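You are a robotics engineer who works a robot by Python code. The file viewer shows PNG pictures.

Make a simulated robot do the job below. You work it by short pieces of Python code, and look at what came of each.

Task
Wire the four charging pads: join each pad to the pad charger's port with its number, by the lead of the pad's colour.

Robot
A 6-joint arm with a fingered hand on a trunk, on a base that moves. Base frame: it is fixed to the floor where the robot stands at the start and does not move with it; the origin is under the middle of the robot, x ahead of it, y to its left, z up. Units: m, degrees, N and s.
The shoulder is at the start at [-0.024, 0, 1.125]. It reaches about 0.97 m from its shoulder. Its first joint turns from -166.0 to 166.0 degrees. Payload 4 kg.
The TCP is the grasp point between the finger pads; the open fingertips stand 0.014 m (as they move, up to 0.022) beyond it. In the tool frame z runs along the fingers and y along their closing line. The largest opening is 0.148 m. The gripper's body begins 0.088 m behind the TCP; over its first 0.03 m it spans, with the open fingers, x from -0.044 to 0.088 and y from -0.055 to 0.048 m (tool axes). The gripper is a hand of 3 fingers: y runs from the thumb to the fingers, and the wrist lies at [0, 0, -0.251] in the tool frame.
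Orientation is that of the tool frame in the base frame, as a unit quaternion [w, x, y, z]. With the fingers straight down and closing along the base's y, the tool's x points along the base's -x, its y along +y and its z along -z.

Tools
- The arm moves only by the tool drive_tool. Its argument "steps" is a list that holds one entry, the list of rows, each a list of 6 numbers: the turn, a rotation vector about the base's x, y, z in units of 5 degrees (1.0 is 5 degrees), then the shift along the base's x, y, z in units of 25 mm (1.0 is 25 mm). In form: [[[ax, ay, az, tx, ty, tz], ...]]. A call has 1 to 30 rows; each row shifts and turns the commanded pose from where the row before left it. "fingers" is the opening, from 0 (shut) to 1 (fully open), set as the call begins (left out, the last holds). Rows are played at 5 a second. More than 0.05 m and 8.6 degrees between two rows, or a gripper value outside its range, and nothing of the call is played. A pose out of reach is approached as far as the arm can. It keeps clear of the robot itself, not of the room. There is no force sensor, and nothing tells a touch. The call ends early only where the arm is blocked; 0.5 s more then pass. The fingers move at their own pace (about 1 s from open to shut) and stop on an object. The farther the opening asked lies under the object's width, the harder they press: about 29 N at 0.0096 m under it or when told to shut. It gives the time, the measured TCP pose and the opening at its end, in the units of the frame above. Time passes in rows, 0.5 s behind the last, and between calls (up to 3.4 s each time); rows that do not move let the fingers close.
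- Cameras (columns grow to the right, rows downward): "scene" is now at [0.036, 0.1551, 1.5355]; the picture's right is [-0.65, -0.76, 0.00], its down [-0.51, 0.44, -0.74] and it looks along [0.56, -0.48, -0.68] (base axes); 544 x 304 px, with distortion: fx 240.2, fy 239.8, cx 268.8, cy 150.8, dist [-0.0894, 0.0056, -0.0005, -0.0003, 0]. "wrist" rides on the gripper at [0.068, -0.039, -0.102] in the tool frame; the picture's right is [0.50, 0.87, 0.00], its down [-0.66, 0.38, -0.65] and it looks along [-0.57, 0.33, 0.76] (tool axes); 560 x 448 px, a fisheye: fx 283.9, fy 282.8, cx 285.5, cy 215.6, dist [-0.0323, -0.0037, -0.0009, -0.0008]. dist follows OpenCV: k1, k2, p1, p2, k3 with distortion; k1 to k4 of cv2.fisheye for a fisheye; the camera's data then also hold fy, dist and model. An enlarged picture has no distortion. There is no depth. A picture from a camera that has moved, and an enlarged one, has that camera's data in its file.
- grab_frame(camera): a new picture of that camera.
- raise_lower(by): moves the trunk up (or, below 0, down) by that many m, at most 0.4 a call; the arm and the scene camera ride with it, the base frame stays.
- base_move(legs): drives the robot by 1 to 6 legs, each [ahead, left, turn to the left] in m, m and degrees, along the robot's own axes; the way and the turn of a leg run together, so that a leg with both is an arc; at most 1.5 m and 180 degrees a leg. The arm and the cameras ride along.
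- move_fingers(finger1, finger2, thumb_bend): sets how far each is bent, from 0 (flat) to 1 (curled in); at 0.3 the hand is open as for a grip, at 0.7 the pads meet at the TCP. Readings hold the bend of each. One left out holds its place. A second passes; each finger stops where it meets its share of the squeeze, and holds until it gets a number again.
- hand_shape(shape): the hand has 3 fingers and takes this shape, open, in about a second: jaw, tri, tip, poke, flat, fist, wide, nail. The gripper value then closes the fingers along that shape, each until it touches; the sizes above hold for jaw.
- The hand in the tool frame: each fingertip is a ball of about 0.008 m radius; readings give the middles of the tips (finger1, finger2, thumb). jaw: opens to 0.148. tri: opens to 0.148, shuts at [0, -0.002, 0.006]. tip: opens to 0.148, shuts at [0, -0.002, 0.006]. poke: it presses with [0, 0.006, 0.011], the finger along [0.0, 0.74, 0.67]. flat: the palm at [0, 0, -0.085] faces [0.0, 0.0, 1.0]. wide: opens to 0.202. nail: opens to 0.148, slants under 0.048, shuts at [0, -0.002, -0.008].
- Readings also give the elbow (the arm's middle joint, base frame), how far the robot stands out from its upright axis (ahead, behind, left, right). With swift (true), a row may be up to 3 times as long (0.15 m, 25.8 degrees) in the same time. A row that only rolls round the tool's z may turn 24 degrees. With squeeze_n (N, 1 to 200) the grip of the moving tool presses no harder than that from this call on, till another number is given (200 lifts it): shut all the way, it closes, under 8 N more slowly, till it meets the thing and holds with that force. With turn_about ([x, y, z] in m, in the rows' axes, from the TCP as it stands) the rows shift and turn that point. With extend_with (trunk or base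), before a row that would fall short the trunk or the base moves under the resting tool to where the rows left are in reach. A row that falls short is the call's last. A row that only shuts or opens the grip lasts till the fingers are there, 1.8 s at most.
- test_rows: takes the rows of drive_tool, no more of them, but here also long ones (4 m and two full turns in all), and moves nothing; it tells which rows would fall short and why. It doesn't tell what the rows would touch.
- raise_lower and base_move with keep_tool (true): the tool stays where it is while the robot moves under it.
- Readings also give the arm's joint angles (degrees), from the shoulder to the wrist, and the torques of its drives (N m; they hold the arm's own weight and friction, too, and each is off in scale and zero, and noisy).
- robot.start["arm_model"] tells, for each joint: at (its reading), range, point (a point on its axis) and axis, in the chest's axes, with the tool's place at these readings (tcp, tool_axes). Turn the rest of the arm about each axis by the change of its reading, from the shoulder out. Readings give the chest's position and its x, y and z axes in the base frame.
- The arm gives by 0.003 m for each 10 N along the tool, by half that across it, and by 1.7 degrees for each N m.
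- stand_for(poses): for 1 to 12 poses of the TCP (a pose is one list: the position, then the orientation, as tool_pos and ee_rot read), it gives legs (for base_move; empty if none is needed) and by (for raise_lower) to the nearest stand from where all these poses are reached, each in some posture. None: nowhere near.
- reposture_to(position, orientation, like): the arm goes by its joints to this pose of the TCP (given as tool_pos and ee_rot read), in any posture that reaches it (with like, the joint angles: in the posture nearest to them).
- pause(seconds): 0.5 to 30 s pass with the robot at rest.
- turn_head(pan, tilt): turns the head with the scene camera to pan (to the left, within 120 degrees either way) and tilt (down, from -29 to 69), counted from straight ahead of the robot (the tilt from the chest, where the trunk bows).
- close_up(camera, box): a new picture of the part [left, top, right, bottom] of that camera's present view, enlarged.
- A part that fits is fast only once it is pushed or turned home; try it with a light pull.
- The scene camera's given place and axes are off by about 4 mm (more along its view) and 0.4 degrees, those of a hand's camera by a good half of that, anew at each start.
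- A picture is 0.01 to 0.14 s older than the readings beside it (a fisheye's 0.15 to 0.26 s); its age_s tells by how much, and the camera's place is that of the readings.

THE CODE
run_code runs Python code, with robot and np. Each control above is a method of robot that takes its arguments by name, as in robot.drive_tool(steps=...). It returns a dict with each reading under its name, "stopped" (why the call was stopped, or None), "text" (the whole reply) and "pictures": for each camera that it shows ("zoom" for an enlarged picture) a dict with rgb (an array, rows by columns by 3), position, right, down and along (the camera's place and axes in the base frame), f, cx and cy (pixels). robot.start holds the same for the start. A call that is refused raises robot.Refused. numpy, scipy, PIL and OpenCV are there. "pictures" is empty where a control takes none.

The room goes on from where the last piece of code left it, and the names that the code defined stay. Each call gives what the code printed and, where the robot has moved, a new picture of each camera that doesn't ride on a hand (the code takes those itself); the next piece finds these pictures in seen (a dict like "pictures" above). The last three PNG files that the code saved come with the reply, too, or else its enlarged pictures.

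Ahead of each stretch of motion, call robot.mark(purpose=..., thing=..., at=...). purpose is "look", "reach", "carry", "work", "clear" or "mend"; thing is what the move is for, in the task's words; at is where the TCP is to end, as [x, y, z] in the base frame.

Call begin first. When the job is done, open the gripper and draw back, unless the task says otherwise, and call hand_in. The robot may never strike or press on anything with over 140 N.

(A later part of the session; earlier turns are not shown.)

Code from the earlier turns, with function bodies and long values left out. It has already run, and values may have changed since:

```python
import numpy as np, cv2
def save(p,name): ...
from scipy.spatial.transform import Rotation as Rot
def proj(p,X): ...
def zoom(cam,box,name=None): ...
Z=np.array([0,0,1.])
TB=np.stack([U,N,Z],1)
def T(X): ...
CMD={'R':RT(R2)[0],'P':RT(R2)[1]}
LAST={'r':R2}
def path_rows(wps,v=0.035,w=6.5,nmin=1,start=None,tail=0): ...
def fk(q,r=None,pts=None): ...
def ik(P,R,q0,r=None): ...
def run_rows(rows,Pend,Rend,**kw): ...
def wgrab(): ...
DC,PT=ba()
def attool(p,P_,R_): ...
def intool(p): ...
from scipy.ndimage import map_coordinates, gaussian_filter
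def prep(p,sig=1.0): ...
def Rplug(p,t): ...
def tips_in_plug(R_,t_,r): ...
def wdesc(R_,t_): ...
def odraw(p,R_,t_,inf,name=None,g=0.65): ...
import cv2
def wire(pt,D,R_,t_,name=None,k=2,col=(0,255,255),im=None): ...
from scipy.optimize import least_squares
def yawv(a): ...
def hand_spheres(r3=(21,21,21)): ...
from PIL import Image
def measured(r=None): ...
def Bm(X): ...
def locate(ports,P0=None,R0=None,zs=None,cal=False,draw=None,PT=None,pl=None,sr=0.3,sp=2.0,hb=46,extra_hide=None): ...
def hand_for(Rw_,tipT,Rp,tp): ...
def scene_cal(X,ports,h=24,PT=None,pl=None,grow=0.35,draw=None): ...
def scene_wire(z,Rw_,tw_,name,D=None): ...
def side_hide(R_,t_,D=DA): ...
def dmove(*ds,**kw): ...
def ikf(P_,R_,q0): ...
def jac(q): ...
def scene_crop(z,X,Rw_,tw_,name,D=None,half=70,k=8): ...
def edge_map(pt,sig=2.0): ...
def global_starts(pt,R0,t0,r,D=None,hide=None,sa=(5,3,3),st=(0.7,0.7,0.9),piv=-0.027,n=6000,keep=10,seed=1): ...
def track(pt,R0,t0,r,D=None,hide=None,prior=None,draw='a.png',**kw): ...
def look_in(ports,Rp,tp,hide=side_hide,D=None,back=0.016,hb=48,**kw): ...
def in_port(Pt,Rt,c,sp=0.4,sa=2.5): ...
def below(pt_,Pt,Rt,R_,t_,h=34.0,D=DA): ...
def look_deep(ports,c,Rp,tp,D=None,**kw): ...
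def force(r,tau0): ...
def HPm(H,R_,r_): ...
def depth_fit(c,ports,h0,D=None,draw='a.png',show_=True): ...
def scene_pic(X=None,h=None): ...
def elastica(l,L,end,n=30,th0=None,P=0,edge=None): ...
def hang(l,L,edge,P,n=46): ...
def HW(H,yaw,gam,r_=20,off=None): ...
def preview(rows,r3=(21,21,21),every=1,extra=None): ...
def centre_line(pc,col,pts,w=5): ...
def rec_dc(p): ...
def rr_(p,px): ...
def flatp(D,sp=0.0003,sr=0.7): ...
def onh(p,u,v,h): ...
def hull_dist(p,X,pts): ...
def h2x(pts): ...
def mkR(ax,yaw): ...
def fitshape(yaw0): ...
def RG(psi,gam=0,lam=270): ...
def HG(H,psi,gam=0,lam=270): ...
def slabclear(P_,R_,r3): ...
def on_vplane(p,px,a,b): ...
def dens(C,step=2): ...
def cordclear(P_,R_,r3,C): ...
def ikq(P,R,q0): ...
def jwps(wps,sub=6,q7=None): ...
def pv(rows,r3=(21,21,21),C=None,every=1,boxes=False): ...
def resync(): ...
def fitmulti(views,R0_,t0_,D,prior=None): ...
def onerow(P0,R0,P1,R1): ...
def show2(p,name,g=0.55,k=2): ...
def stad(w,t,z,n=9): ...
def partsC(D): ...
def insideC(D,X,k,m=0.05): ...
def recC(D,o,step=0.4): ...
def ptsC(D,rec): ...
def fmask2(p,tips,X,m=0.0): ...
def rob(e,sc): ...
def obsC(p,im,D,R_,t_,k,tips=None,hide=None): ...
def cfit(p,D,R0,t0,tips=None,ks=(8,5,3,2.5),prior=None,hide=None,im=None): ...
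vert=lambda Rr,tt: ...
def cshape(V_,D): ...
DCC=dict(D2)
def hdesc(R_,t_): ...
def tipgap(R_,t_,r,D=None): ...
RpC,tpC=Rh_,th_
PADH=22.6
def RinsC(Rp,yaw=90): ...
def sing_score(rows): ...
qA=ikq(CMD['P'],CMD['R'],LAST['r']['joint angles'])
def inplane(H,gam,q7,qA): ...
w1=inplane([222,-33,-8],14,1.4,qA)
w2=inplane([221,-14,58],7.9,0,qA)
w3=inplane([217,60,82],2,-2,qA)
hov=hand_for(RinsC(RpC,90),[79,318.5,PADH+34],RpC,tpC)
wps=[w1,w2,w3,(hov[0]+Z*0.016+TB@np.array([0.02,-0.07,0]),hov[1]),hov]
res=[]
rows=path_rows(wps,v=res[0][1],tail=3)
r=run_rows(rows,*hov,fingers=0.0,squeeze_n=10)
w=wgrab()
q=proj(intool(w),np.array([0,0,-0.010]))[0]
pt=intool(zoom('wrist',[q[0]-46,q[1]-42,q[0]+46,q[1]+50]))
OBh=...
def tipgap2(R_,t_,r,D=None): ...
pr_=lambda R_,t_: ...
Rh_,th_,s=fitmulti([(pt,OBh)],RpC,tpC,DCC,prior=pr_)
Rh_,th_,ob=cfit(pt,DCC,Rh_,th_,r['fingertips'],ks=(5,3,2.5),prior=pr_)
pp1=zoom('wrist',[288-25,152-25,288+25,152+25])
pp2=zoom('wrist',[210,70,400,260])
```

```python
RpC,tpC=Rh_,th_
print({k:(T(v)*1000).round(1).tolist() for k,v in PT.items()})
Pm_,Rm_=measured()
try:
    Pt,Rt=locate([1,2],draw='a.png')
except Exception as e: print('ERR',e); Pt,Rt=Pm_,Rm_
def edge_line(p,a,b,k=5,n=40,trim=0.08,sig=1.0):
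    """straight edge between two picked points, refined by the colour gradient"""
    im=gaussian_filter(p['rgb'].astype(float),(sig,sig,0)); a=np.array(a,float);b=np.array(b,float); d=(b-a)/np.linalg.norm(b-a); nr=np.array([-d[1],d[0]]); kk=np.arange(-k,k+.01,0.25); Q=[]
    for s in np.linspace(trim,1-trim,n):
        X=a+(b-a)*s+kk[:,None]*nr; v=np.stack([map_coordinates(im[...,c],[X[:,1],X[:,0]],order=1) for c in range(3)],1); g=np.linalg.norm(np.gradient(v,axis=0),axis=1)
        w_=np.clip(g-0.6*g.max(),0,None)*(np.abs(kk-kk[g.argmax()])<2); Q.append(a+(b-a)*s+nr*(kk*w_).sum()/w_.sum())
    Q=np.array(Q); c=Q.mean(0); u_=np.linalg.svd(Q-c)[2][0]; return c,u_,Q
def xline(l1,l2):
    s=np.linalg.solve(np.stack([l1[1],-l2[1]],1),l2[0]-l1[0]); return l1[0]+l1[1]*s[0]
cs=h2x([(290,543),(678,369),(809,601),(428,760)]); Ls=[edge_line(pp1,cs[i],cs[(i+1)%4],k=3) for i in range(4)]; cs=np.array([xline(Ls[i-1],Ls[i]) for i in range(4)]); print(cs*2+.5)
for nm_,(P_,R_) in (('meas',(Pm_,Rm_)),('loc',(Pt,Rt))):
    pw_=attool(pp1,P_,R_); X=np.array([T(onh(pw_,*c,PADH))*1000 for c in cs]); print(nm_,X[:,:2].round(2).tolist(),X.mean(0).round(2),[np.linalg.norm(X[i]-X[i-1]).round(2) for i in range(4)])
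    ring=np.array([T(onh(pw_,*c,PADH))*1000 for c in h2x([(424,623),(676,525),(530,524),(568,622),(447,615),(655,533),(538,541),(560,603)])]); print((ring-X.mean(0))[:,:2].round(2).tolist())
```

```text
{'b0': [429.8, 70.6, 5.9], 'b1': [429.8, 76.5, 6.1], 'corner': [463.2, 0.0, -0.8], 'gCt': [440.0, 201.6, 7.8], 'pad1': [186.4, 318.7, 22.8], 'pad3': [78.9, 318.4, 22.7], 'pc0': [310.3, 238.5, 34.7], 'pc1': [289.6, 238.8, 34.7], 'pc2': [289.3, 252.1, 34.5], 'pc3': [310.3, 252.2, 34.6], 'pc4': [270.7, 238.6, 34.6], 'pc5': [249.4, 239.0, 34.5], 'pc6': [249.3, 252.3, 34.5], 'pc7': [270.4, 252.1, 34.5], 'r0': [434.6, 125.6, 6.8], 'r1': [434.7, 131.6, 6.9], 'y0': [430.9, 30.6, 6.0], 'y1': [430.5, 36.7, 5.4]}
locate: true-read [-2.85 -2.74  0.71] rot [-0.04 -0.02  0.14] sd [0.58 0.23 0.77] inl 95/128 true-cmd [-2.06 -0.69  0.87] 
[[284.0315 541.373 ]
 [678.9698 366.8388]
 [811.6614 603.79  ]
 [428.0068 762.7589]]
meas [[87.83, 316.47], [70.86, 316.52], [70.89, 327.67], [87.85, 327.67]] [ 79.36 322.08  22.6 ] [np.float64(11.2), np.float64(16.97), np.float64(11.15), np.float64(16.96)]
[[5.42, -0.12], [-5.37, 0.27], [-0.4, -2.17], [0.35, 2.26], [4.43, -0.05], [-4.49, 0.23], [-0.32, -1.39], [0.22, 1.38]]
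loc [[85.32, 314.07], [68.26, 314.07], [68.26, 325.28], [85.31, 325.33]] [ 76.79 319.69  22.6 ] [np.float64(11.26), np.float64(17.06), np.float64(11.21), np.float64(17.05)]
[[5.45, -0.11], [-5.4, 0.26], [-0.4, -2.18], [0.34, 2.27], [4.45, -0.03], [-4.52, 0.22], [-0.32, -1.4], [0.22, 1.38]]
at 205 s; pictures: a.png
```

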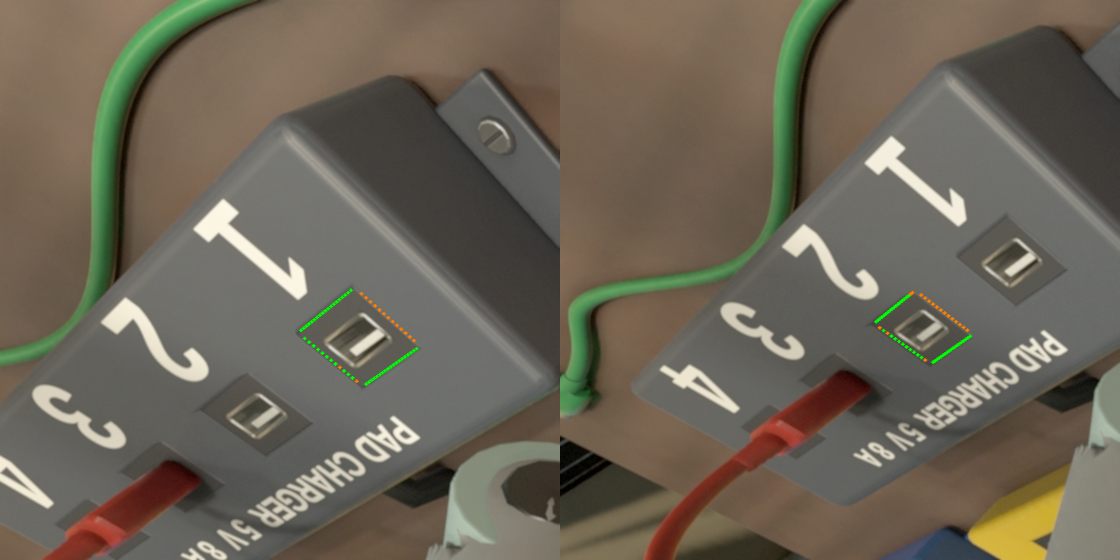

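```python
def r3_of(r): return tuple(np.linalg.norm(np.array(r['fingertips'])[:,:2],axis=1)*1000)
def hidden_by_hand(X,P_,R_,r,m=2.5):
    S_,rad=hand_spheres(r3_of(r)); Xt=(X-P_)@R_*1000; o=intool(pt)['position']*1000; d=Xt-o; L=np.linalg.norm(d,axis=1); d/=L[:,None]; hid=np.zeros(len(X),bool)
    for c,rd in zip(S_[:-6],rad[:-6]):
        s=d@(c-o); hid|=(s<L)&(np.linalg.norm(o+s[:,None]*d-c,axis=1)<rd+m)
    return hid
def grid(c,s,res):
    a=np.arange(-s[0],s[0]+1e-6,res); b=np.arange(-s[1],s[1]+1e-6,res); A_,B_=np.meshgrid(a,b)
    return Bm(np.stack([c[0]+A_.ravel(),c[1]+B_.ravel(),np.full(A_.size,c[2])],1)),A_.shape
def patch_pic(c,s,P_,R_,wf):
    X,_=grid(c,(s[0],s[1]),min(s)/2); q=proj(attool(wf,P_,R_),X); cq=(q.max(0)+q.min(0))/2; hb_=max(47,(q.max(0)-q.min(0)).max()/2+3)
    if not(15<cq[0]<545 and 10<cq[1]<360): return None
    cq=np.clip(cq,hb_,[559-hb_,447-hb_]); return zoom('wrist',[cq[0]-hb_,cq[1]-hb_,cq[0]+hb_,cq[1]+hb_])
def rectp(z,c,s,res,P_,R_,r,m=2.5):
    X,sh=grid(c,s,res); q=proj(attool(z,P_,R_),X); im=np.log(z['rgb'].astype(np.float32)+12)
    I=np.stack([map_coordinates(im[...,k],[q[:,1],q[:,0]],order=1,mode='nearest') for k in range(3)],1).reshape(*sh,3)
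    ok=(~hidden_by_hand(X,P_,R_,r,m)&(q.min(1)>2)&(q.max(1)<557)).reshape(sh)
    Fh=gaussian_filter(I,(1.2,1.2,0))-gaussian_filter(I,(5,5,0))
    return Fh,ok,I
def make_ref(specs,P_,R_,res=0.12):
    wf=wgrab(); r=LAST['r']; out=[]
    for nm,c,s in specs:
        z=patch_pic(c,s,P_,R_,wf)
        if z is None: continue
        Fh,ok,I=rectp(z,c,s,res,P_,R_,r); out.append(dict(nm=nm,c=np.array(c,float),s=s,F=Fh,ok=ok,I=I,res=res))
    return dict(p=out,dR=R_@measured()[1].T,dP=P_-CMD['P'],dPm=P_-measured()[0])
def match(pa,Fh,ok,pad):
    res=pa['res']; Tm=(pa['F']*pa['ok'][...,None]).astype(np.float32); Im=(Fh*ok[...,None]).astype(np.float32); mT=pa['ok'].astype(np.float32); mI=ok.astype(np.float32)
    cc=cv2.matchTemplate(Im,Tm,cv2.TM_CCORR); eI=cv2.matchTemplate((Im**2).sum(2),mT,cv2.TM_CCORR); eT=cv2.matchTemplate(mI,(Tm**2).sum(2),cv2.TM_CCORR)
    frac=eT/(Tm**2).sum(); nc=cc/np.sqrt(np.maximum(eI*eT,1e-9))*(frac>0.12)
    j,i=np.unravel_index(nc.argmax(),nc.shape)
    if not(1<i<nc.shape[1]-2 and 1<j<nc.shape[0]-2): return None
    W_=nc[j-2:j+3,i-2:i+3]; yy,xx=np.mgrid[-2:3,-2:3]; A_=np.stack([xx**2,xx*yy,yy**2,xx,yy,np.ones_like(xx)],-1).reshape(-1,6); c=np.linalg.lstsq(A_,W_.ravel(),rcond=None)[0]
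    Hs=-np.array([[2*c[0],c[1]],[c[1],2*c[2]]]); ev,evec=np.linalg.eigh(Hs)
    if ev[1]<=0: return None
    ev=np.maximum(ev,1e-4); d=evec@np.clip((evec.T@c[3:5])/ev,-1.5,1.5)
    return (np.array([i,j])+d-(np.array(nc.shape[::-1])-1)/2)*res,float(nc[j,i]),float(frac[j,i]),evec*np.sqrt(ev/ev[1])
def place(REF,draw=None,pad=3.0,quiet=False):
    """true tool pose in the frame of the stored patches"""
    r=LAST['r']; Pm_,Rm_=measured(); P0=Pm_+REF['dPm']; R0=REF['dR']@Rm_; P_,R_=P0,R0; wf=wgrab(); zs_={}
    for it,pd in enumerate((pad,0.96)):
        ob=[]; tiles=[]
        for pa in REF['p']:
            pd=round(pd/pa['res'])*pa['res']; s2=(pa['s'][0]+pd,pa['s'][1]+pd)
            if it==0: zs_[pa['nm']]=patch_pic(pa['c'],s2,P_,R_,wf)
            if zs_[pa['nm']] is None: continue
            Fh,ok,I=rectp(zs_[pa['nm']],pa['c'],s2,pa['res'],P_,R_,r,1.0); m=match(pa,Fh,ok,pd)
            tiles.append(cv2.resize((np.exp(I)-12).clip(0,255).astype(np.uint8)[::-1]//np.where(ok[::-1],1,2)[...,None].astype(np.uint8),None,fx=1,fy=1))
            if m is None or m[1]<0.55: continue
            X=Bm(pa['c']+np.r_[m[0],0])[0]; ob.append((pa,R_.T@(X-P_),m))
        oc=intool(pt)['position']
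        def resid(x):
            Rr=Rot.from_rotvec(np.radians(x[3:])).as_matrix()@R0; Pp=P0+TB@x[:3]/1000; out=[]
            for pa,Xt,m in ob:
                o_=Pp+Rr@oc; d_=Rr@(Xt-oc); Xc=Bm(pa['c'])[0]; Y=o_+d_*((Xc[2]-o_[2])/d_[2]); out.append(((Y-Xc)@TB)[:2]*1000)
            return Pp,Rr,out
        def f(x):
            out=resid(x)[2]; return np.r_[np.concatenate([rob((e@m[3])/(0.03 if pa['nm']=='port' else 0.06)*min(1,m[2]*1.5),2.0) for e,(pa,_,m) in zip(out,ob)]),x[:2]/1.5,x[2]/0.8,x[3:]/0.2]
        s=least_squares(f,np.zeros(6)); P_,R_,out=resid(s.x)
    if not quiet:
        print('place: true-read',((P_-Pm_)@TB*1000).round(2),'true-cmd',((P_-CMD['P'])@TB*1000).round(2),'rot',(s.x[3:]@TB).round(2),'sd',np.sqrt(np.diag(np.linalg.inv(s.jac.T@s.jac)))[:3].round(2))
        print('   ',[(pa['nm'],round(m[1],2),round(m[2],2),e.round(2).tolist()) for e,(pa,_,m) in zip(out,ob)])
    if draw:
        H_=max(t.shape[0] for t in tiles); Image.fromarray(np.hstack([np.pad(t,((0,H_-t.shape[0]),(0,4),(0,0))) for t in tiles])).save(draw)
    return P_,R_
# true pose: port centre by definition, height and axes as read
Pt=Pm_+TB@np.array([79-79.36,318.5-322.08,0.3])/1000; Rt=Rm_
pw_=attool(pp1,Pt,Rt); X=np.array([T(onh(pw_,*c,PADH))*1000 for c in cs]); Pt=Pt-TB@np.r_[X.mean(0)[:2]-[79,318.5],0]/1000
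pw2=attool(pp2,Pt,Rt); wfull=attool(wgrab(),Pt,Rt)
for nm_,px,h_ in (('screw',(789,311),3.5),('flange',(821,201),2.5),('flangeR',(98,550),2.5),('foot',(650,212),0)): print(nm_,(T(onh(pw2,*h2x(px),h_))*1000).round(1))
for nm_,px,h_ in (('g1',(208,250),22.6),('c1',(80,122),34),('p1',(94,145),34),('screwc',(137,83),3.5),('knot',(470,80),0),('r3',(335,225),22.6)): print(nm_,(T(onh(wfull,*px,h_))*1000).round(1))
print(wdesc(Rt@RpC,Pt+Rt@tpC))
```

```text
screw [ 37.  318.1   3.5]
flange [ 30.3 308.8   2.5]
flangeR [127.5 308.8   2.5]
foot [ 46.9 302.7   0. ]
g1 [186.5 373.6  22.6]
c1 [178.5 225.6  34. ]
p1 [182.7 244.7  34. ]
screwc [145.4 233.1   3.5]
knot [-45.1 324.4   0. ]
r3 [ 77.2 386.5  22.6]
tip [ 80.2  316.19  57.62] axis [-0.08  -0.026 -0.996] (yaw -162.0) top [-0.156  0.988 -0.013]
at 205 s; pictures: none, as the robot has not moved
```

```python
REF=make_ref([('port',(79,318.5,PADH),(10.8,7.8)),('screw',(37,318.1,3.5),(4.8,4.8)),('flange',(31.3,309.8,2.5),(3.6,3.6)),('g1',(186.5,373.6,PADH),(18,18)),('c1',(178.5,225.6,34),(8.4,10.8)),('p1',(182,245,34),(12,8.4)),('knot',(-45,324.4,0),(9.6,9.6))],Pt,Rt)
Pt,Rt=place(REF,'a.png')
def aim(Pt,Rt,Rp,tp,Rw_,tipT):
    """commanded pose that brings the held plug to (Rw_,tipT), given the true pose now"""
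    Pg_,Rg_=hand_for(Rw_,tipT,Rp,tp); dR_=Rg_@Rt.T
    return CMD['P']+(Pg_-Pt),dR_@CMD['R']
g=aim(Pt,Rt,RpC,tpC,RinsC(RpC,90),[79,318.5,PADH+9])
rows=path_rows([g],v=0.008,w=4,tail=3); pv(rows,(7,10,11),None,2,True)
```

```text
place: true-read [-0.48 -3.76  0.33] true-cmd [ 0.31 -1.7   0.49] rot [0.01 0.   0.  ] sd [0.06 0.06 0.07]
    [('port', 1.0, 1.0, [-0.0, 0.0]), ('screw', 1.0, 1.0, [-0.0, -0.0]), ('flange', 0.99, 1.0, [0.0, -0.04]), ('g1', 0.97, 1.0, [-0.0, 0.01]), ('c1', 1.0, 1.0, [-0.0, -0.0]), ('p1', 1.0, 1.0, [0.01, 0.01]), ('knot', 0.77, 1.0, [0.01, 0.03])]
0 [ 74. 318.  70.] (60.2, 0)  {'table': 60.2} [-15.8  65.7   0.   37.8  -9.3  69.7 -11.9] 
2 [ 73. 319.  56.] (45.9, 0)  {'table': 45.9} [-16.6  69.1   0.   33.5 -11.9  71.7  -5.6] 
4 [ 72. 320.  46.] (36.2, 0)  {'pad3': (13.6, 0), 'table': 36.2} [-17.2  72.    0.   29.1 -13.6  73.9  -1.7] 
6 [ 72. 320.  46.] (36.2, 0)  {'pad3': (13.6, 0), 'table': 36.2} [-17.2  72.    0.   29.1 -13.6  73.9  -1.7]
at 205 s; pictures: a.png
```

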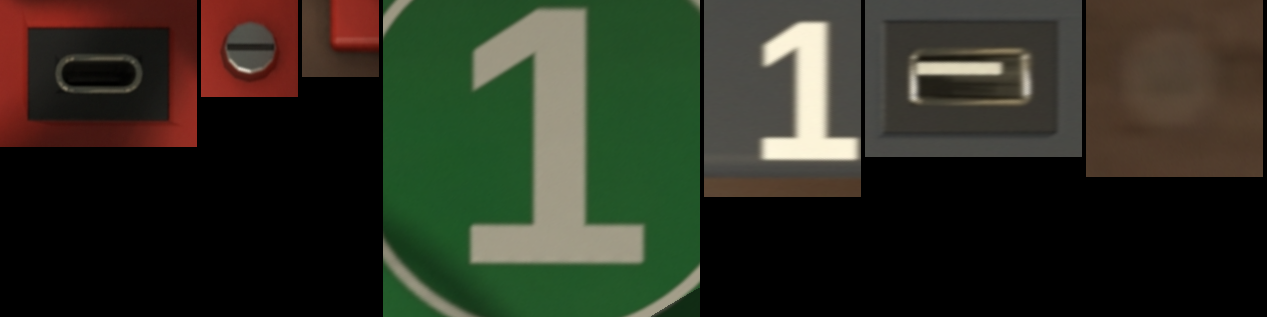

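```python
t=robot.test_rows(steps=[rows[:-3]+[[0,0,0,0,0,-0.4]]*3]); print(t['text'][:400])
for dh in (10,17,25,30): print(dh,ik(g[0]-Z*dh/1000,g[1],[-17,72,0,29,-13,74,-2]))
if 'every row' in t['text']:
    r=run_rows(rows,*g)
    Pt,Rt=place(REF,'a.png')
    q=proj(intool(wgrab()),np.array([0,0,-0.010]))[0]; pt=intool(zoom('wrist',[q[0]-52,q[1]-54,q[0]+52,q[1]+50]))
    pr_=lambda R_,t_:[(tipgap2(R_,t_,r)[1]-tipgap2(R_,t_,r)[2])/0.7]
    Rh_,th_,ob=cfit(pt,DCC,RpC,tpC,r['fingertips'],ks=(8,5,3,2.5),prior=pr_); odraw(pt,Rh_,th_,ob,'b.png'); print(hdesc(Rh_,th_),round(ob['score']),ob['nvis']); print(wdesc(Rt@Rh_,Pt+Rt@th_))
```

```text
every row is in reach
fingertips at the last pose, as now bent (base frame): [[0.862, -0.245, 0.817], [0.867, -0.258, 0.817], [0.849, -0.253, 0.816]]
10 (array([-17.2,  73.2,   0. ,  28.4, -13.6,  73.5,  -1.6]), 0.0)
17 (array([-17.1,  74. ,   0. ,  27.8, -13.6,  73.3,  -1.5]), 0.0)
25 (array([-17.1,  75. ,   0. ,  27. , -13.6,  73.1,  -1.5]), 0.0)
30 (array([-17.1,  75.7,   0. ,  26.4, -13.6,  73. ,  -1.5]), 0.0)
t 206.8 tcp(T) [ 74.9475 322.7884  39.2   ] err mm(T) [1.1193 2.1579 0.982 ] rot err [ 0.3014 -0.2878 -0.1316] stopped None
 bend [0.76, 0.74, 0.62] tips [[0.0059, 0.0025, -0.0111], [-0.0069, 0.0073, -0.0075], [0.0, -0.0106, -0.008]] 
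 q [-17.1, 71.9, 0.0, 29.5, -13.9, 73.6, -1.4] tau [0.34, -28.21, 0.28, -6.93, -0.23, -0.19, -0.12]
place: true-read [-0.09 -3.9  -0.36] true-cmd [ 1.03 -1.75  0.62] rot [ 0.14  0.07 -0.01] sd [0.05 0.06 0.08]
    [('port', 0.89, 0.82, [-0.03, -0.0]), ('screw', 0.96, 1.0, [0.19, 0.07]), ('flange', 0.88, 1.0, [-0.11, -0.13]), ('g1', 0.96, 1.0, [0.05, -0.06]), ('c1', 0.83, 1.0, [0.08, 0.02]), ('p1', 0.92, 1.0, [-0.07, 0.06]), ('knot', 0.72, 1.0, [-0.06, 0.0])]
tool tip [-2.91 -1.97  7.72] axis tilt x 10.93 y 2.58 normal az 112.1 82 122
tip [ 79.72 318.39  31.91] axis [-0.    -0.001 -1.   ] (yaw -101.1) top [-0.003  1.    -0.001]
at 207 s; pictures: scene, a.png, b.png
```

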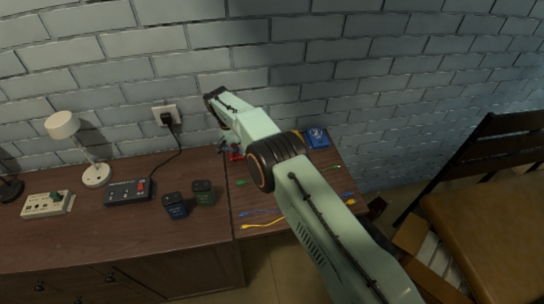

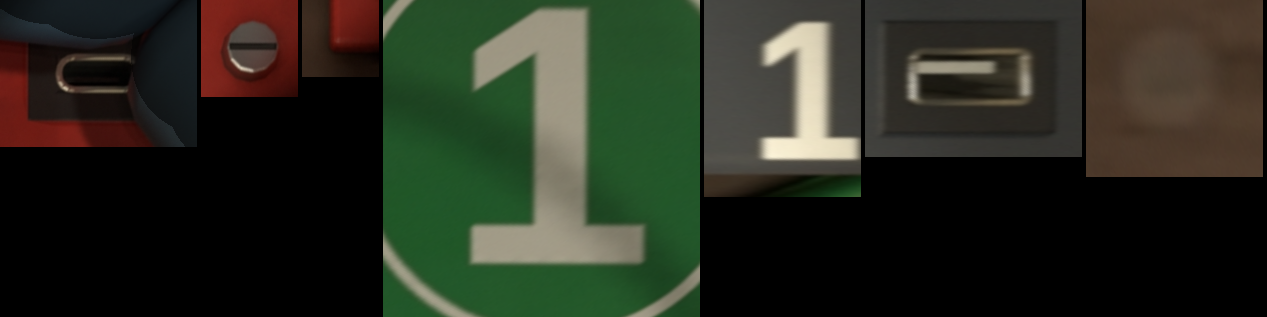

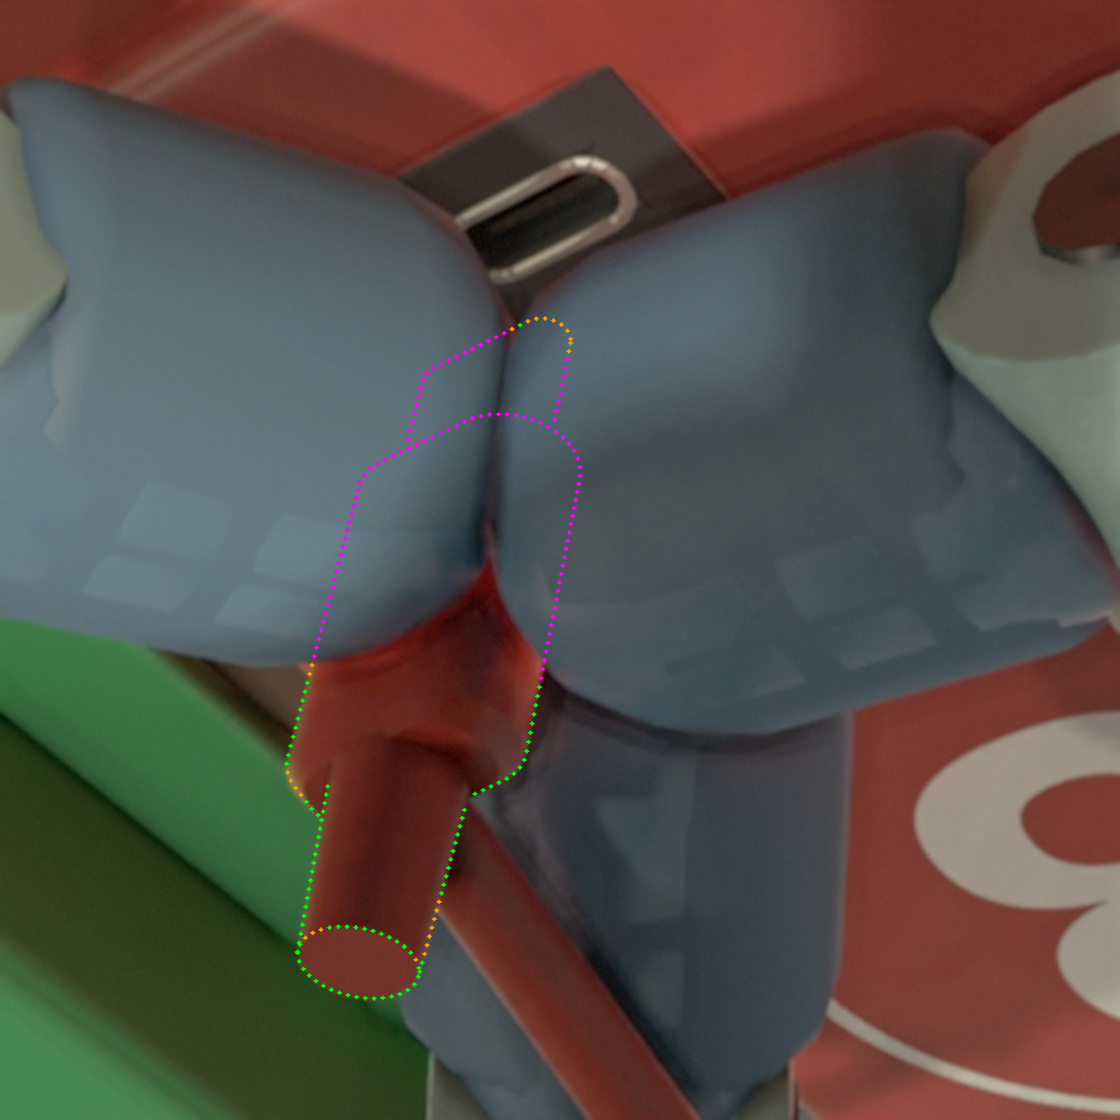

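```python
def inhand(Rp,tp,draw='b.png',noshell=True,pri=True):
    global pt
    r=LAST['r']; q=proj(intool(wgrab()),np.array([0,0,-0.010]))[0]; pt=intool(zoom('wrist',[q[0]-50,q[1]-52,q[0]+50,q[1]+48]))
    pr_=(lambda R_,t_:[(tipgap2(R_,t_,r)[1]-tipgap2(R_,t_,r)[2])/0.7]) if pri else None
    y0=proj(pt,tp-Rp[:,2]*0.013)[0,1]
    Rh_,th_,ob=cfit(pt,DCC,Rp,tp,r['fingertips'],ks=(8,5,3,2.5),prior=pr_,hide=(lambda q:q[:,1]<y0) if noshell else None); odraw(pt,Rh_,th_,ob,draw); print(hdesc(Rh_,th_),round(ob['score']),ob['nvis'],(ob['sd'][:3]*1000).round(2))
    return Rh_,th_
Rh_,th_=inhand(RpC,tpC); print(wdesc(Rt@Rh_,Pt+Rt@th_)); RpC,tpC=Rh_,th_
tipn=T(Pt+Rt@th_)*1000; d=np.array([79,318.5,PADH+1.6])-tipn; print(d)
r=dmove([d[0],d[1],d[2]*0.4],[0,0,d[2]*0.4],[0,0,d[2]*0.2],tail=2)
Pt,Rt=place(REF,'a.png'); Rh_,th_=inhand(RpC,tpC); print(wdesc(Rt@Rh_,Pt+Rt@th_)); TAU0=r['joint torques']
```

```text
tool tip [-3.3  -1.87  7.7 ] axis tilt x 10.14 y 2.78 normal az 112.1 88 112 [0.33 0.15 0.32]
tip [ 80.03 318.64  32.  ] axis [ 0.011  0.008 -1.   ] (yaw 33.7) top [-0.005  1.     0.008]
[-1.0328 -0.1352 -7.7955]
t 207.9 tcp(T) [ 73.8773 320.4744  30.8   ] err mm(T) [ 1.0819 -0.021   0.3775] rot err [ 0.2929 -0.2804 -0.0549] stopped None
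 bend [0.76, 0.74, 0.62] tips [[0.0059, 0.0025, -0.0111], [-0.0069, 0.0073, -0.0075], [0.0, -0.0106, -0.008]] 
 q [-17.2, 72.7, 0.0, 29.1, -13.9, 73.2, -1.2] tau [0.27, -27.7, 0.38, -6.84, -0.23, -0.18, -0.12]
place: true-read [-0.63 -2.03  1.21] true-cmd [ 0.45 -2.06  1.58] rot [ 0.13 -0.01 -0.08] sd [0.08 0.07 0.1 ]
    [('screw', 0.95, 1.0, [0.07, 0.09]), ('flange', 0.89, 1.0, [-0.25, -0.17]), ('g1', 0.96, 1.0, [0.04, -0.05]), ('c1', 0.77, 1.0, [0.05, 0.01]), ('p1', 0.92, 1.0, [-0.09, 0.04]), ('knot', 0.72, 1.0, [-0.01, -0.02])]
tool tip [-2.98 -1.52  7.9 ] axis tilt x 11.20 y 3.25 normal az 109.3 76 108 [0.37 0.17 0.34]
tip [ 78.04 318.4   24.9 ] axis [-0.008  0.008 -1.   ] (yaw 134.3) top [-0.054  0.999  0.008]
at 208 s; pictures: scene, a.png, b.png
```

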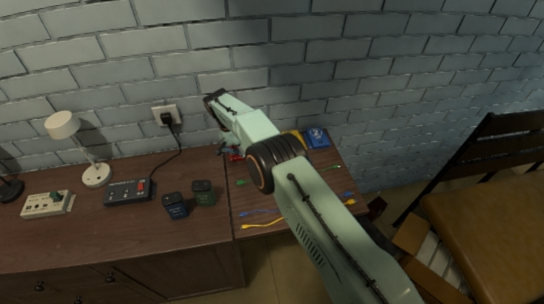

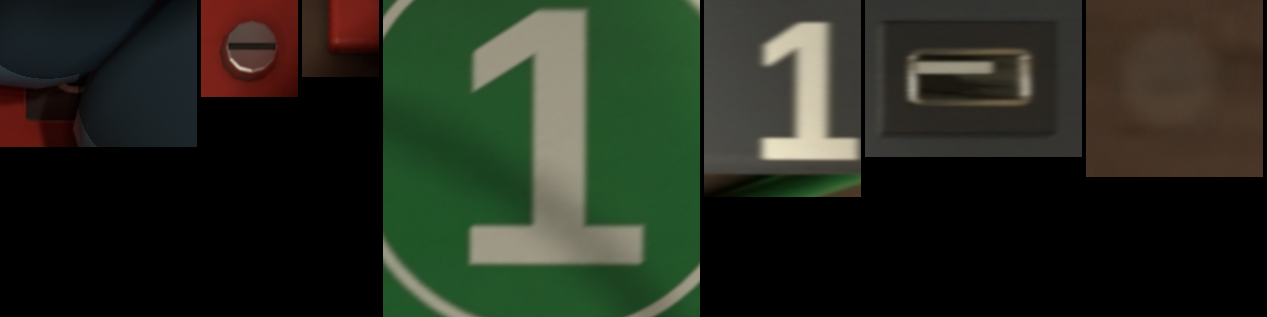

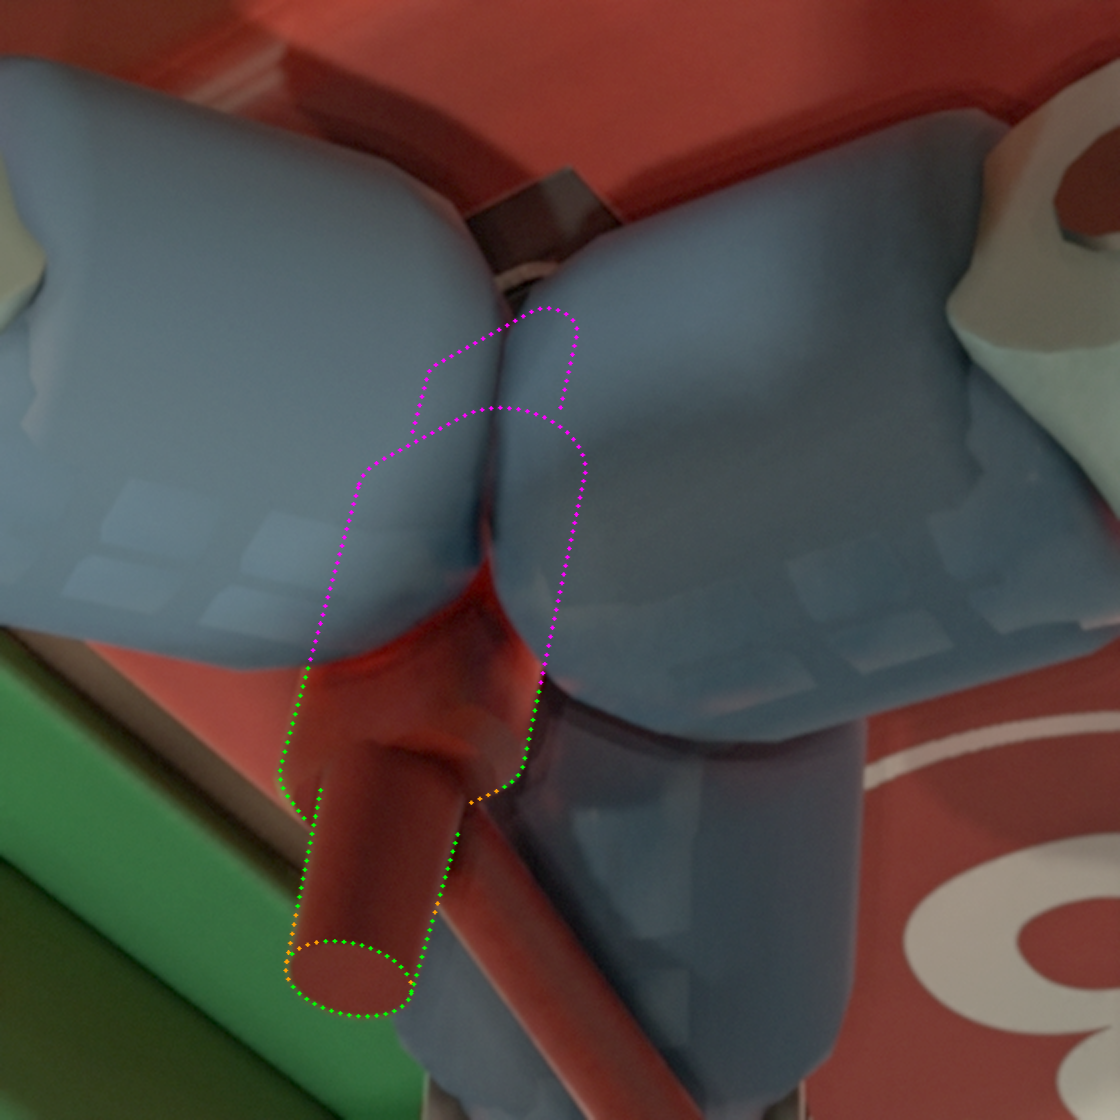

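```python
RpC=Rot.from_matrix([RpC,Rh_,Rot.from_rotvec([0,0,0]).as_matrix()@Rh_]).mean().as_matrix()
def Rhand_(tx,ty,az):
    p=np.array([np.sin(np.radians(tx)),np.sin(np.radians(ty)),0]); p[2]=np.sqrt(1-p@p); y=np.array([np.cos(np.radians(az)),np.sin(np.radians(az)),0]); y[2]=-(y@p)/p[2]; return Rplug(p,y/np.linalg.norm(y))
RpC=Rhand_(10.8,2.9,111.4); tpC=np.array([-3.03,-1.8,7.8])/1000
print(wdesc(Rt@RpC,Pt+Rt@tpC))
def port_wire(z,P_,R_,c,name,Rp=None,tp=None,g=0.55):
    zw_=attool(z,P_,R_); im=cv2.resize((255*(z['rgb']/255.)**g).astype(np.uint8),None,fx=2,fy=2,interpolation=cv2.INTER_CUBIC)
    loops=[np.array([[a*8.5,b*5.6,0] for a,b in ((1,1),(-1,1),(-1,-1),(1,-1))]),stad(5.4,2.22,0),stad(4.47,1.4,0)]
    def poly(X,col): cv2.polylines(im,[np.round(((proj(zw_,X)+.5)*2-.5)*16).astype(np.int32)],True,col,1,cv2.LINE_AA,4)
    for L in loops: poly(Bm(L+np.array(c)),(255,255,0))
    if Rp is not None: poly(P_+(tp+stad(DCC['sw'],DCC['st'],0)/1000@Rp.T)@R_.T,(0,255,255))
    Image.fromarray(im).save(name)
q=proj(intool(wgrab()),tpC)[0]; zp=zoom('wrist',[q[0]-22,q[1]-26,q[0]+22,q[1]+18]); port_wire(zp,Pt,Rt,[79,318.5,PADH],'a.png',RpC,tpC)
```

```text
tip [ 78.18 318.15  25.02] axis [ 0.001  0.005 -1.   ] (yaw 75.7) top [-0.017  1.     0.005]
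at 208 s; pictures: a.png
```

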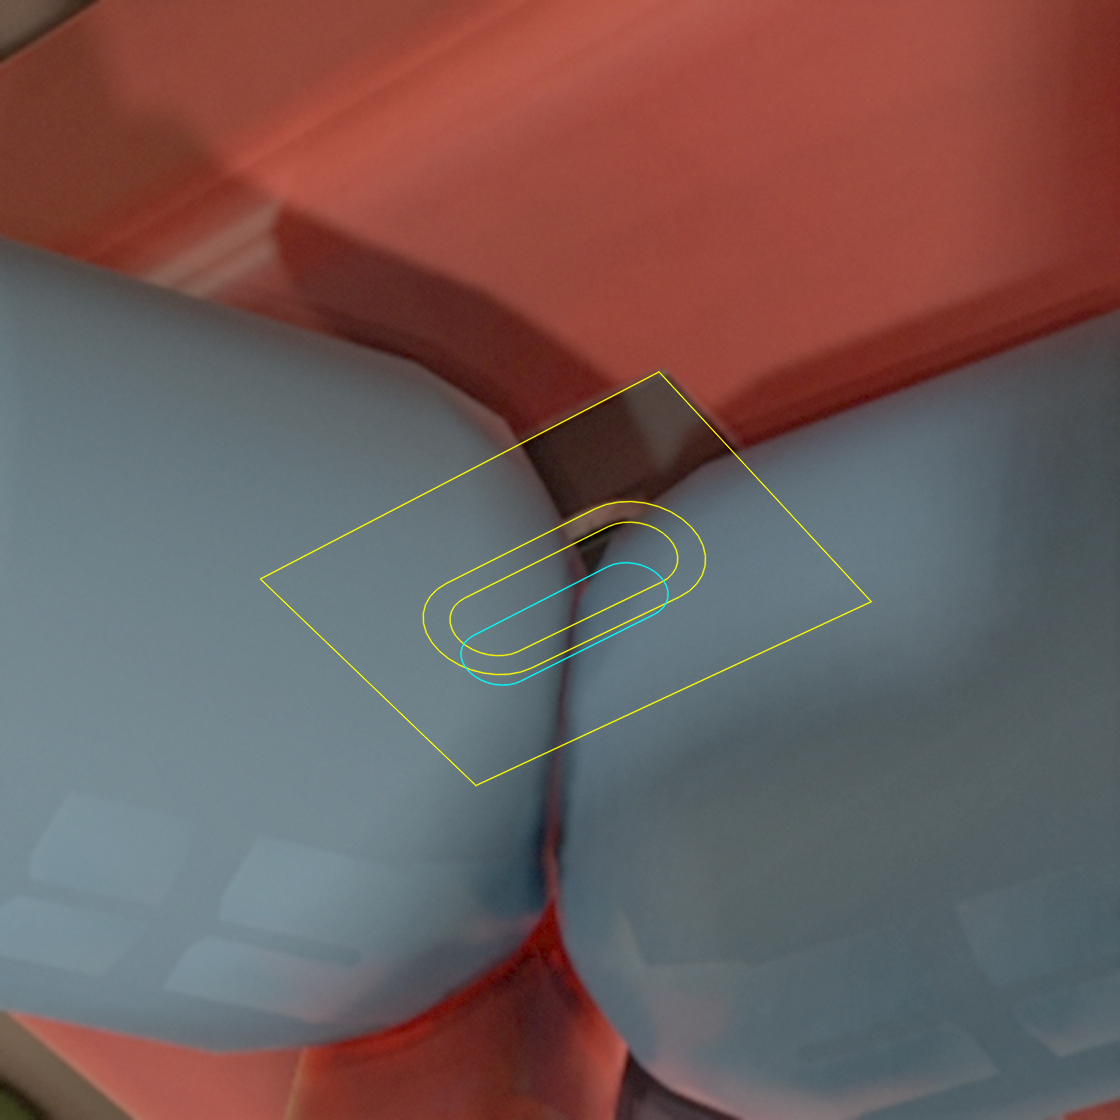

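```python
r=dmove([0.9,0.4,-0.6],[0,0,-0.7],tail=1)
Pt,Rt=place(REF); print(wdesc(Rt@RpC,Pt+Rt@tpC)); TAU0=r['joint torques']
zp=zoom('wrist',[q[0]-22,q[1]-26,q[0]+22,q[1]+18]); port_wire(zp,Pt,Rt,[79,318.5,PADH],'a.png',RpC,tpC)
```

```text
t 208.6 tcp(T) [ 75.3434 322.1774  30.    ] err mm(T) [1.648  1.2821 0.8775] rot err [ 0.2929 -0.2804 -0.0549] stopped None
 bend [0.76, 0.74, 0.62] tips [[0.0059, 0.0025, -0.0111], [-0.0069, 0.0073, -0.0075], [0.0, -0.0106, -0.008]] 
 q [-17.2, 72.6, 0.0, 29.5, -14.0, 73.0, -1.2] tau [0.32, -27.22, 0.24, -6.27, -0.12, -0.07, -0.06]
place: true-read [-1.37 -3.82  0.23] true-cmd [ 0.28 -2.54  1.11] rot [ 0.15  0.01 -0.07] sd [0.08 0.07 0.09]
    [('screw', 0.95, 1.0, [0.08, 0.05]), ('flange', 0.92, 1.0, [-0.23, -0.14]), ('g1', 0.95, 1.0, [0.03, -0.04]), ('c1', 0.77, 1.0, [0.06, 0.0]), ('p1', 0.91, 1.0, [-0.1, 0.05]), ('knot', 0.75, 1.0, [-0.01, -0.0])]
tip [ 78.91 318.07  23.24] axis [ 0.001  0.005 -1.   ] (yaw 81.1) top [-0.017  1.     0.005]
at 209 s; pictures: scene, a.png
```

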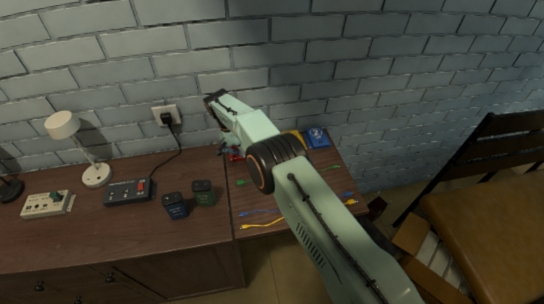

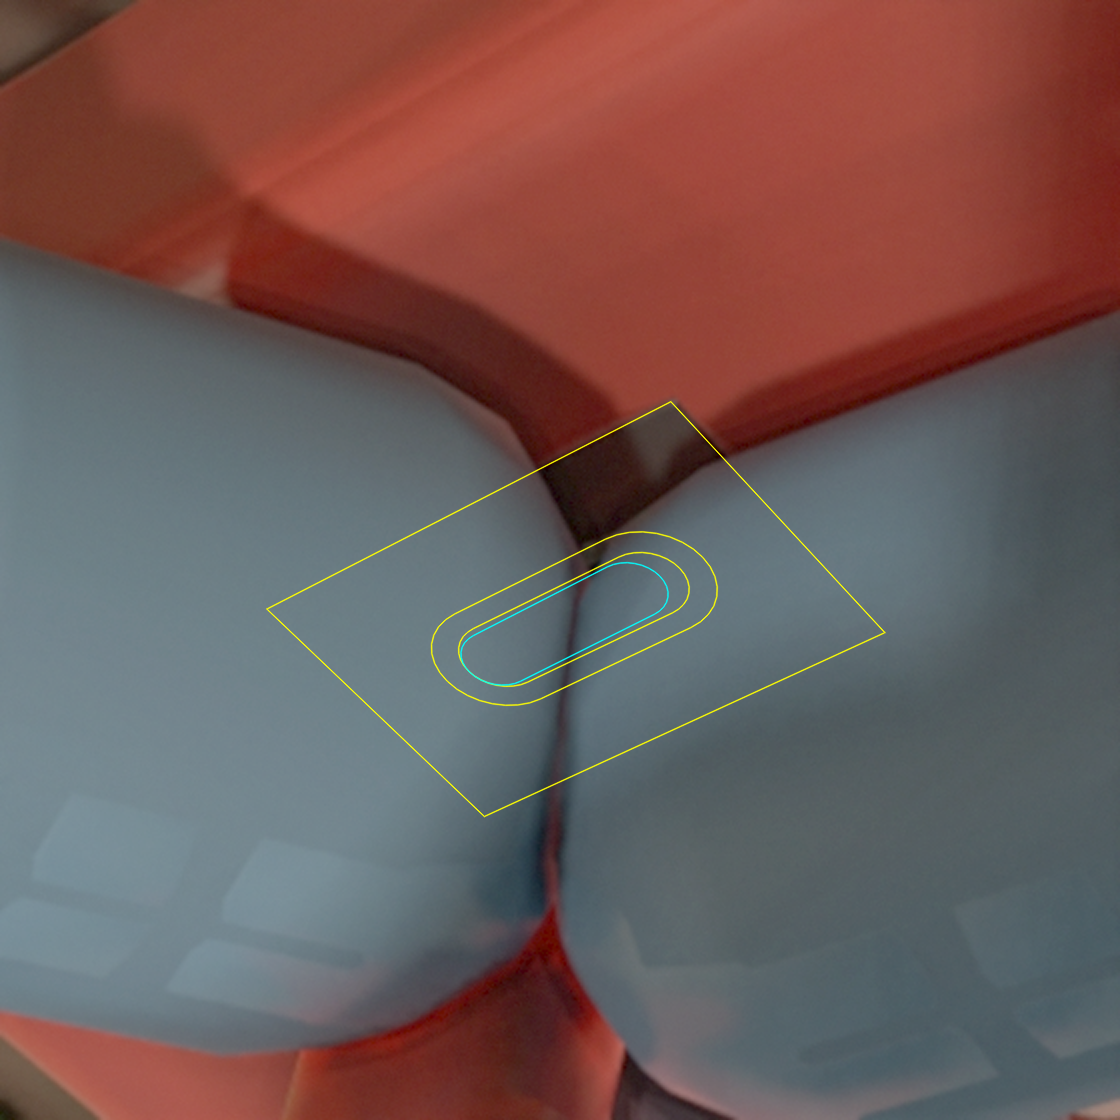

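```python
robot.mark(purpose='work',thing="red lead's small plug into pad 3",at=[float(x) for x in CMD['P']-Z*0.008])
def status(c=None,draw='b.png',**kw):
    global Pt,Rt,Rh_,th_
    r=LAST['r']; Pt,Rt=place(REF); Rh_,th_=inhand(RpC,tpC,draw,**kw); print(wdesc(Rt@Rh_,Pt+Rt@th_)); print(' rigid:',(T(Pt+Rt@tpC)*1000).round(2),'force',(force(r,TAU0)@TB).round(1))
r=dmove([0,0.45,-0.3],[0,0,-1.0],[0,0,-1.1],[0,0,-1.1],tail=1); status()
```

```text
t 209.7 tcp(T) [ 74.1959 321.8266  26.7   ] err mm(T) [0.5004 0.4812 1.0775] rot err [ 0.3014 -0.2878 -0.1316] stopped None
 bend [0.76, 0.74, 0.62] tips [[0.0059, 0.0025, -0.0111], [-0.0066, 0.0068, -0.0094], [0.0001, -0.0106, -0.0099]] 
 q [-17.1, 73.6, 0.0, 27.8, -13.9, 73.6, -1.4] tau [1.36, -24.77, 0.57, -6.05, -0.37, -0.6, -0.11]
place: true-read [ 0.05 -3.03  1.59] true-cmd [ 0.55 -2.55  2.66] rot [ 0.03  0.07 -0.04] sd [0.08 0.08 0.13]
    [('screw', 0.95, 1.0, [0.17, 0.04]), ('flange', 0.92, 1.0, [-0.13, -0.23]), ('c1', 0.77, 1.0, [0.03, -0.03]), ('p1', 0.91, 1.0, [-0.18, 0.03]), ('knot', 0.76, 1.0, [0.04, -0.01])]
tool tip [-3.54 -1.14  6.03] axis tilt x 6.49 y 4.90 normal az 107.4 34 106 [0.41 0.21 0.45]
tip [ 79.04 319.25  23.09] axis [ 0.056  0.064 -0.996] (yaw 48.9) top [-0.097  0.994  0.058]
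 rigid: [ 79.17 318.5   21.29] force [ 2.6 -0.1  3.4]
at 210 s; pictures: scene, b.png
```

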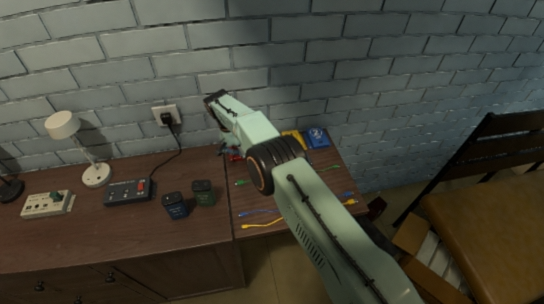

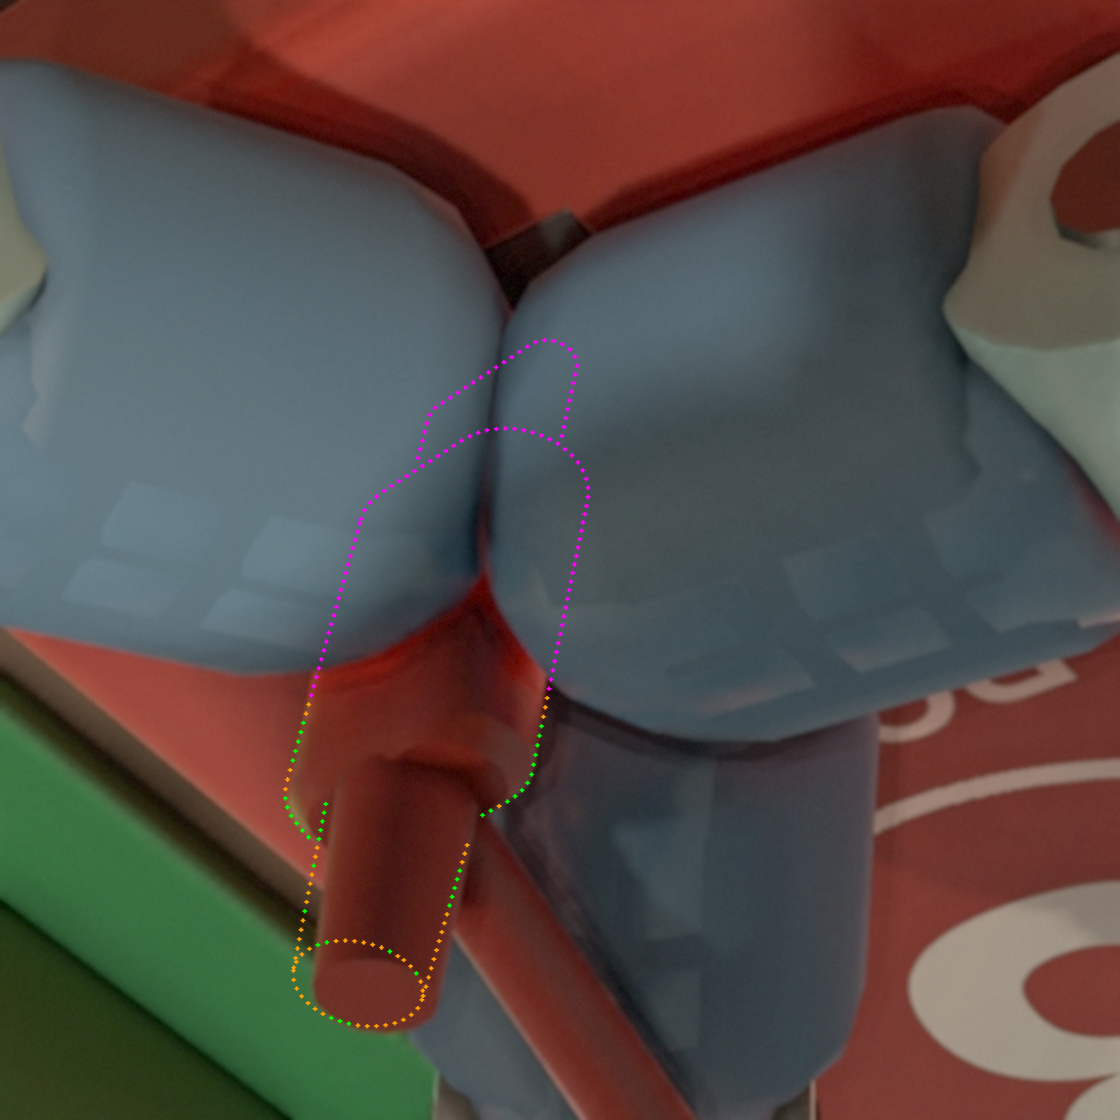

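```python
def gstartsC(pt,R0,t0,r,hide=None,sa=(4,4,4),st=(1.0,1.0,1.2),n=6000,keep=8,seed=1):
    D=DCC; E=edge_map(pt); rng=np.random.default_rng(seed); o_=R0.T@(pt['position']-t0)*1000; rec=recC(D,o_); M,Tg=ptsC(D,rec); X=t0+M@R0.T
    vis=~fmask2(pt,r['fingertips'],X) if r is not None else np.ones(len(X),bool)
    if hide: vis&=~hide(proj(pt,X))
    M=M[vis]; Tg=Tg[vis]; tg=proj(pt,t0+(M+Tg*1e-4)@R0.T)-proj(pt,t0+M@R0.T); tg/=np.linalg.norm(tg,axis=1)[:,None]; nx,ny=-tg[:,1],tg[:,0]
    c=np.array([0,0,-0.02]); sc_=np.array(list(sa)+list(st))
    def score(x):
        Q=Rot.from_rotvec(np.radians(x[:,:3])).as_matrix(); Y=np.einsum('kij,mj->kmi',Q,M-c)+c+x[:,None,3:]/1000
        q=proj(pt,(t0+Y@R0.T).reshape(-1,3)); v=[map_coordinates(a,[q[:,1],q[:,0]],order=1).reshape(len(x),-1) for a in E]
        return (v[0]*nx**2+2*v[1]*nx*ny+v[2]*ny**2-0.25*(v[0]+v[2])).sum(1)-0.3*((x/sc_)**2).sum(1)
    x=rng.normal(size=(n,6))*sc_; s=score(x)
    for f_ in (0.35,0.2,0.1):
        top=x[np.argsort(-s)[:100]]; x=np.concatenate([top,np.repeat(top,30,0)+rng.normal(size=(3000,6))*sc_*f_]); s=score(x)
    L=[]
    for i in np.argsort(-s):
        if all(np.abs((x[i]-y)/sc_).max()>0.25 for y in L): L.append(x[i])
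        if len(L)>=keep: break
    return [(R0@Rot.from_rotvec(np.radians(y[:3])).as_matrix(),t0+R0@(c-Rot.from_rotvec(np.radians(y[:3])).as_matrix()@c+y[3:]/1000)) for y in L]
def trackC(pt,Rp,tp,r,hide=None,prior=None,draw='b.png',**kw):
    im=prep(pt); L=[]
    for R1_,t1_ in gstartsC(pt,Rp,tp,r,hide,**kw):
        try: L.append(cfit(pt,DCC,R1_,t1_,r['fingertips'] if r is not None else None,ks=(4,2.5,2.5),prior=prior,hide=hide,im=im))
        except Exception as e: pass
    L.sort(key=lambda x:-(x[2]['score']-0.3*x[2]['nvis']))
    for R_,t_,ob in L[:3]: print('  ',hdesc(R_,t_),round(ob['score']),ob['nvis'])
    if draw: odraw(pt,*L[0],draw)
    return L
def inhand(Rp,tp,draw='b.png',noshell=True,pri=True,**kw):
    global pt,LL
    r=LAST['r']; q=proj(intool(wgrab()),np.array([0,0,-0.010]))[0]; pt=intool(zoom('wrist',[q[0]-50,q[1]-50,q[0]+50,q[1]+50]))
    pr_=(lambda R_,t_:[(tipgap2(R_,t_,r)[1]-tipgap2(R_,t_,r)[2])/0.7]) if pri is True else (pri or None)
    y0=proj(pt,tp-Rp[:,2]*0.013)[0,1]
    LL=trackC(pt,Rp,tp,r,(lambda q:q[:,1]<y0) if noshell else None,pr_,draw,**kw)
    return LL[0][:2]
Rh_,th_=inhand(RpC,tpC-Z*0.0015); print(wdesc(Rt@Rh_,Pt+Rt@th_)); print(tips_in_plug(Rh_,th_,r).round(1))
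for R_,t_,ob in LL[1:4]: print(wdesc(Rt@R_,Pt+Rt@t_))
zp=zoom('wrist',[q[0]-22,q[1]-26,q[0]+22,q[1]+18]); port_wire(zp,Pt,Rt,[79,318.5,PADH],'a.png',Rh_,th_)
```

```text
tool tip [-3.18 -2.4   7.2 ] axis tilt x 9.83 y 0.36 normal az 107.6 79 109
   tool tip [-3.17 -2.41  7.2 ] axis tilt x 9.84 y 0.35 normal az 107.6 79 109
   tool tip [-3.17 -2.4   7.2 ] axis tilt x 9.84 y 0.36 normal az 107.6 79 109
tip [ 79.41 317.98  21.94] axis [ 0.032 -0.031 -0.999] (yaw -44.0) top [-0.076  0.997 -0.034]
[[ 13.    1.1 -16.4]
 [  2.3   9.  -16.9]
 [  3.4  -9.6 -16.3]]
tip [ 79.41 317.97  21.93] axis [ 0.032 -0.032 -0.999] (yaw -44.3) top [-0.076  0.997 -0.034]
tip [ 79.41 317.97  21.94] axis [ 0.032 -0.031 -0.999] (yaw -44.1) top [-0.076  0.997 -0.034]
tip [ 79.41 317.98  21.94] axis [ 0.032 -0.031 -0.999] (yaw -44.1) top [-0.076  0.997 -0.034]
at 210 s; pictures: b.png, a.png
```

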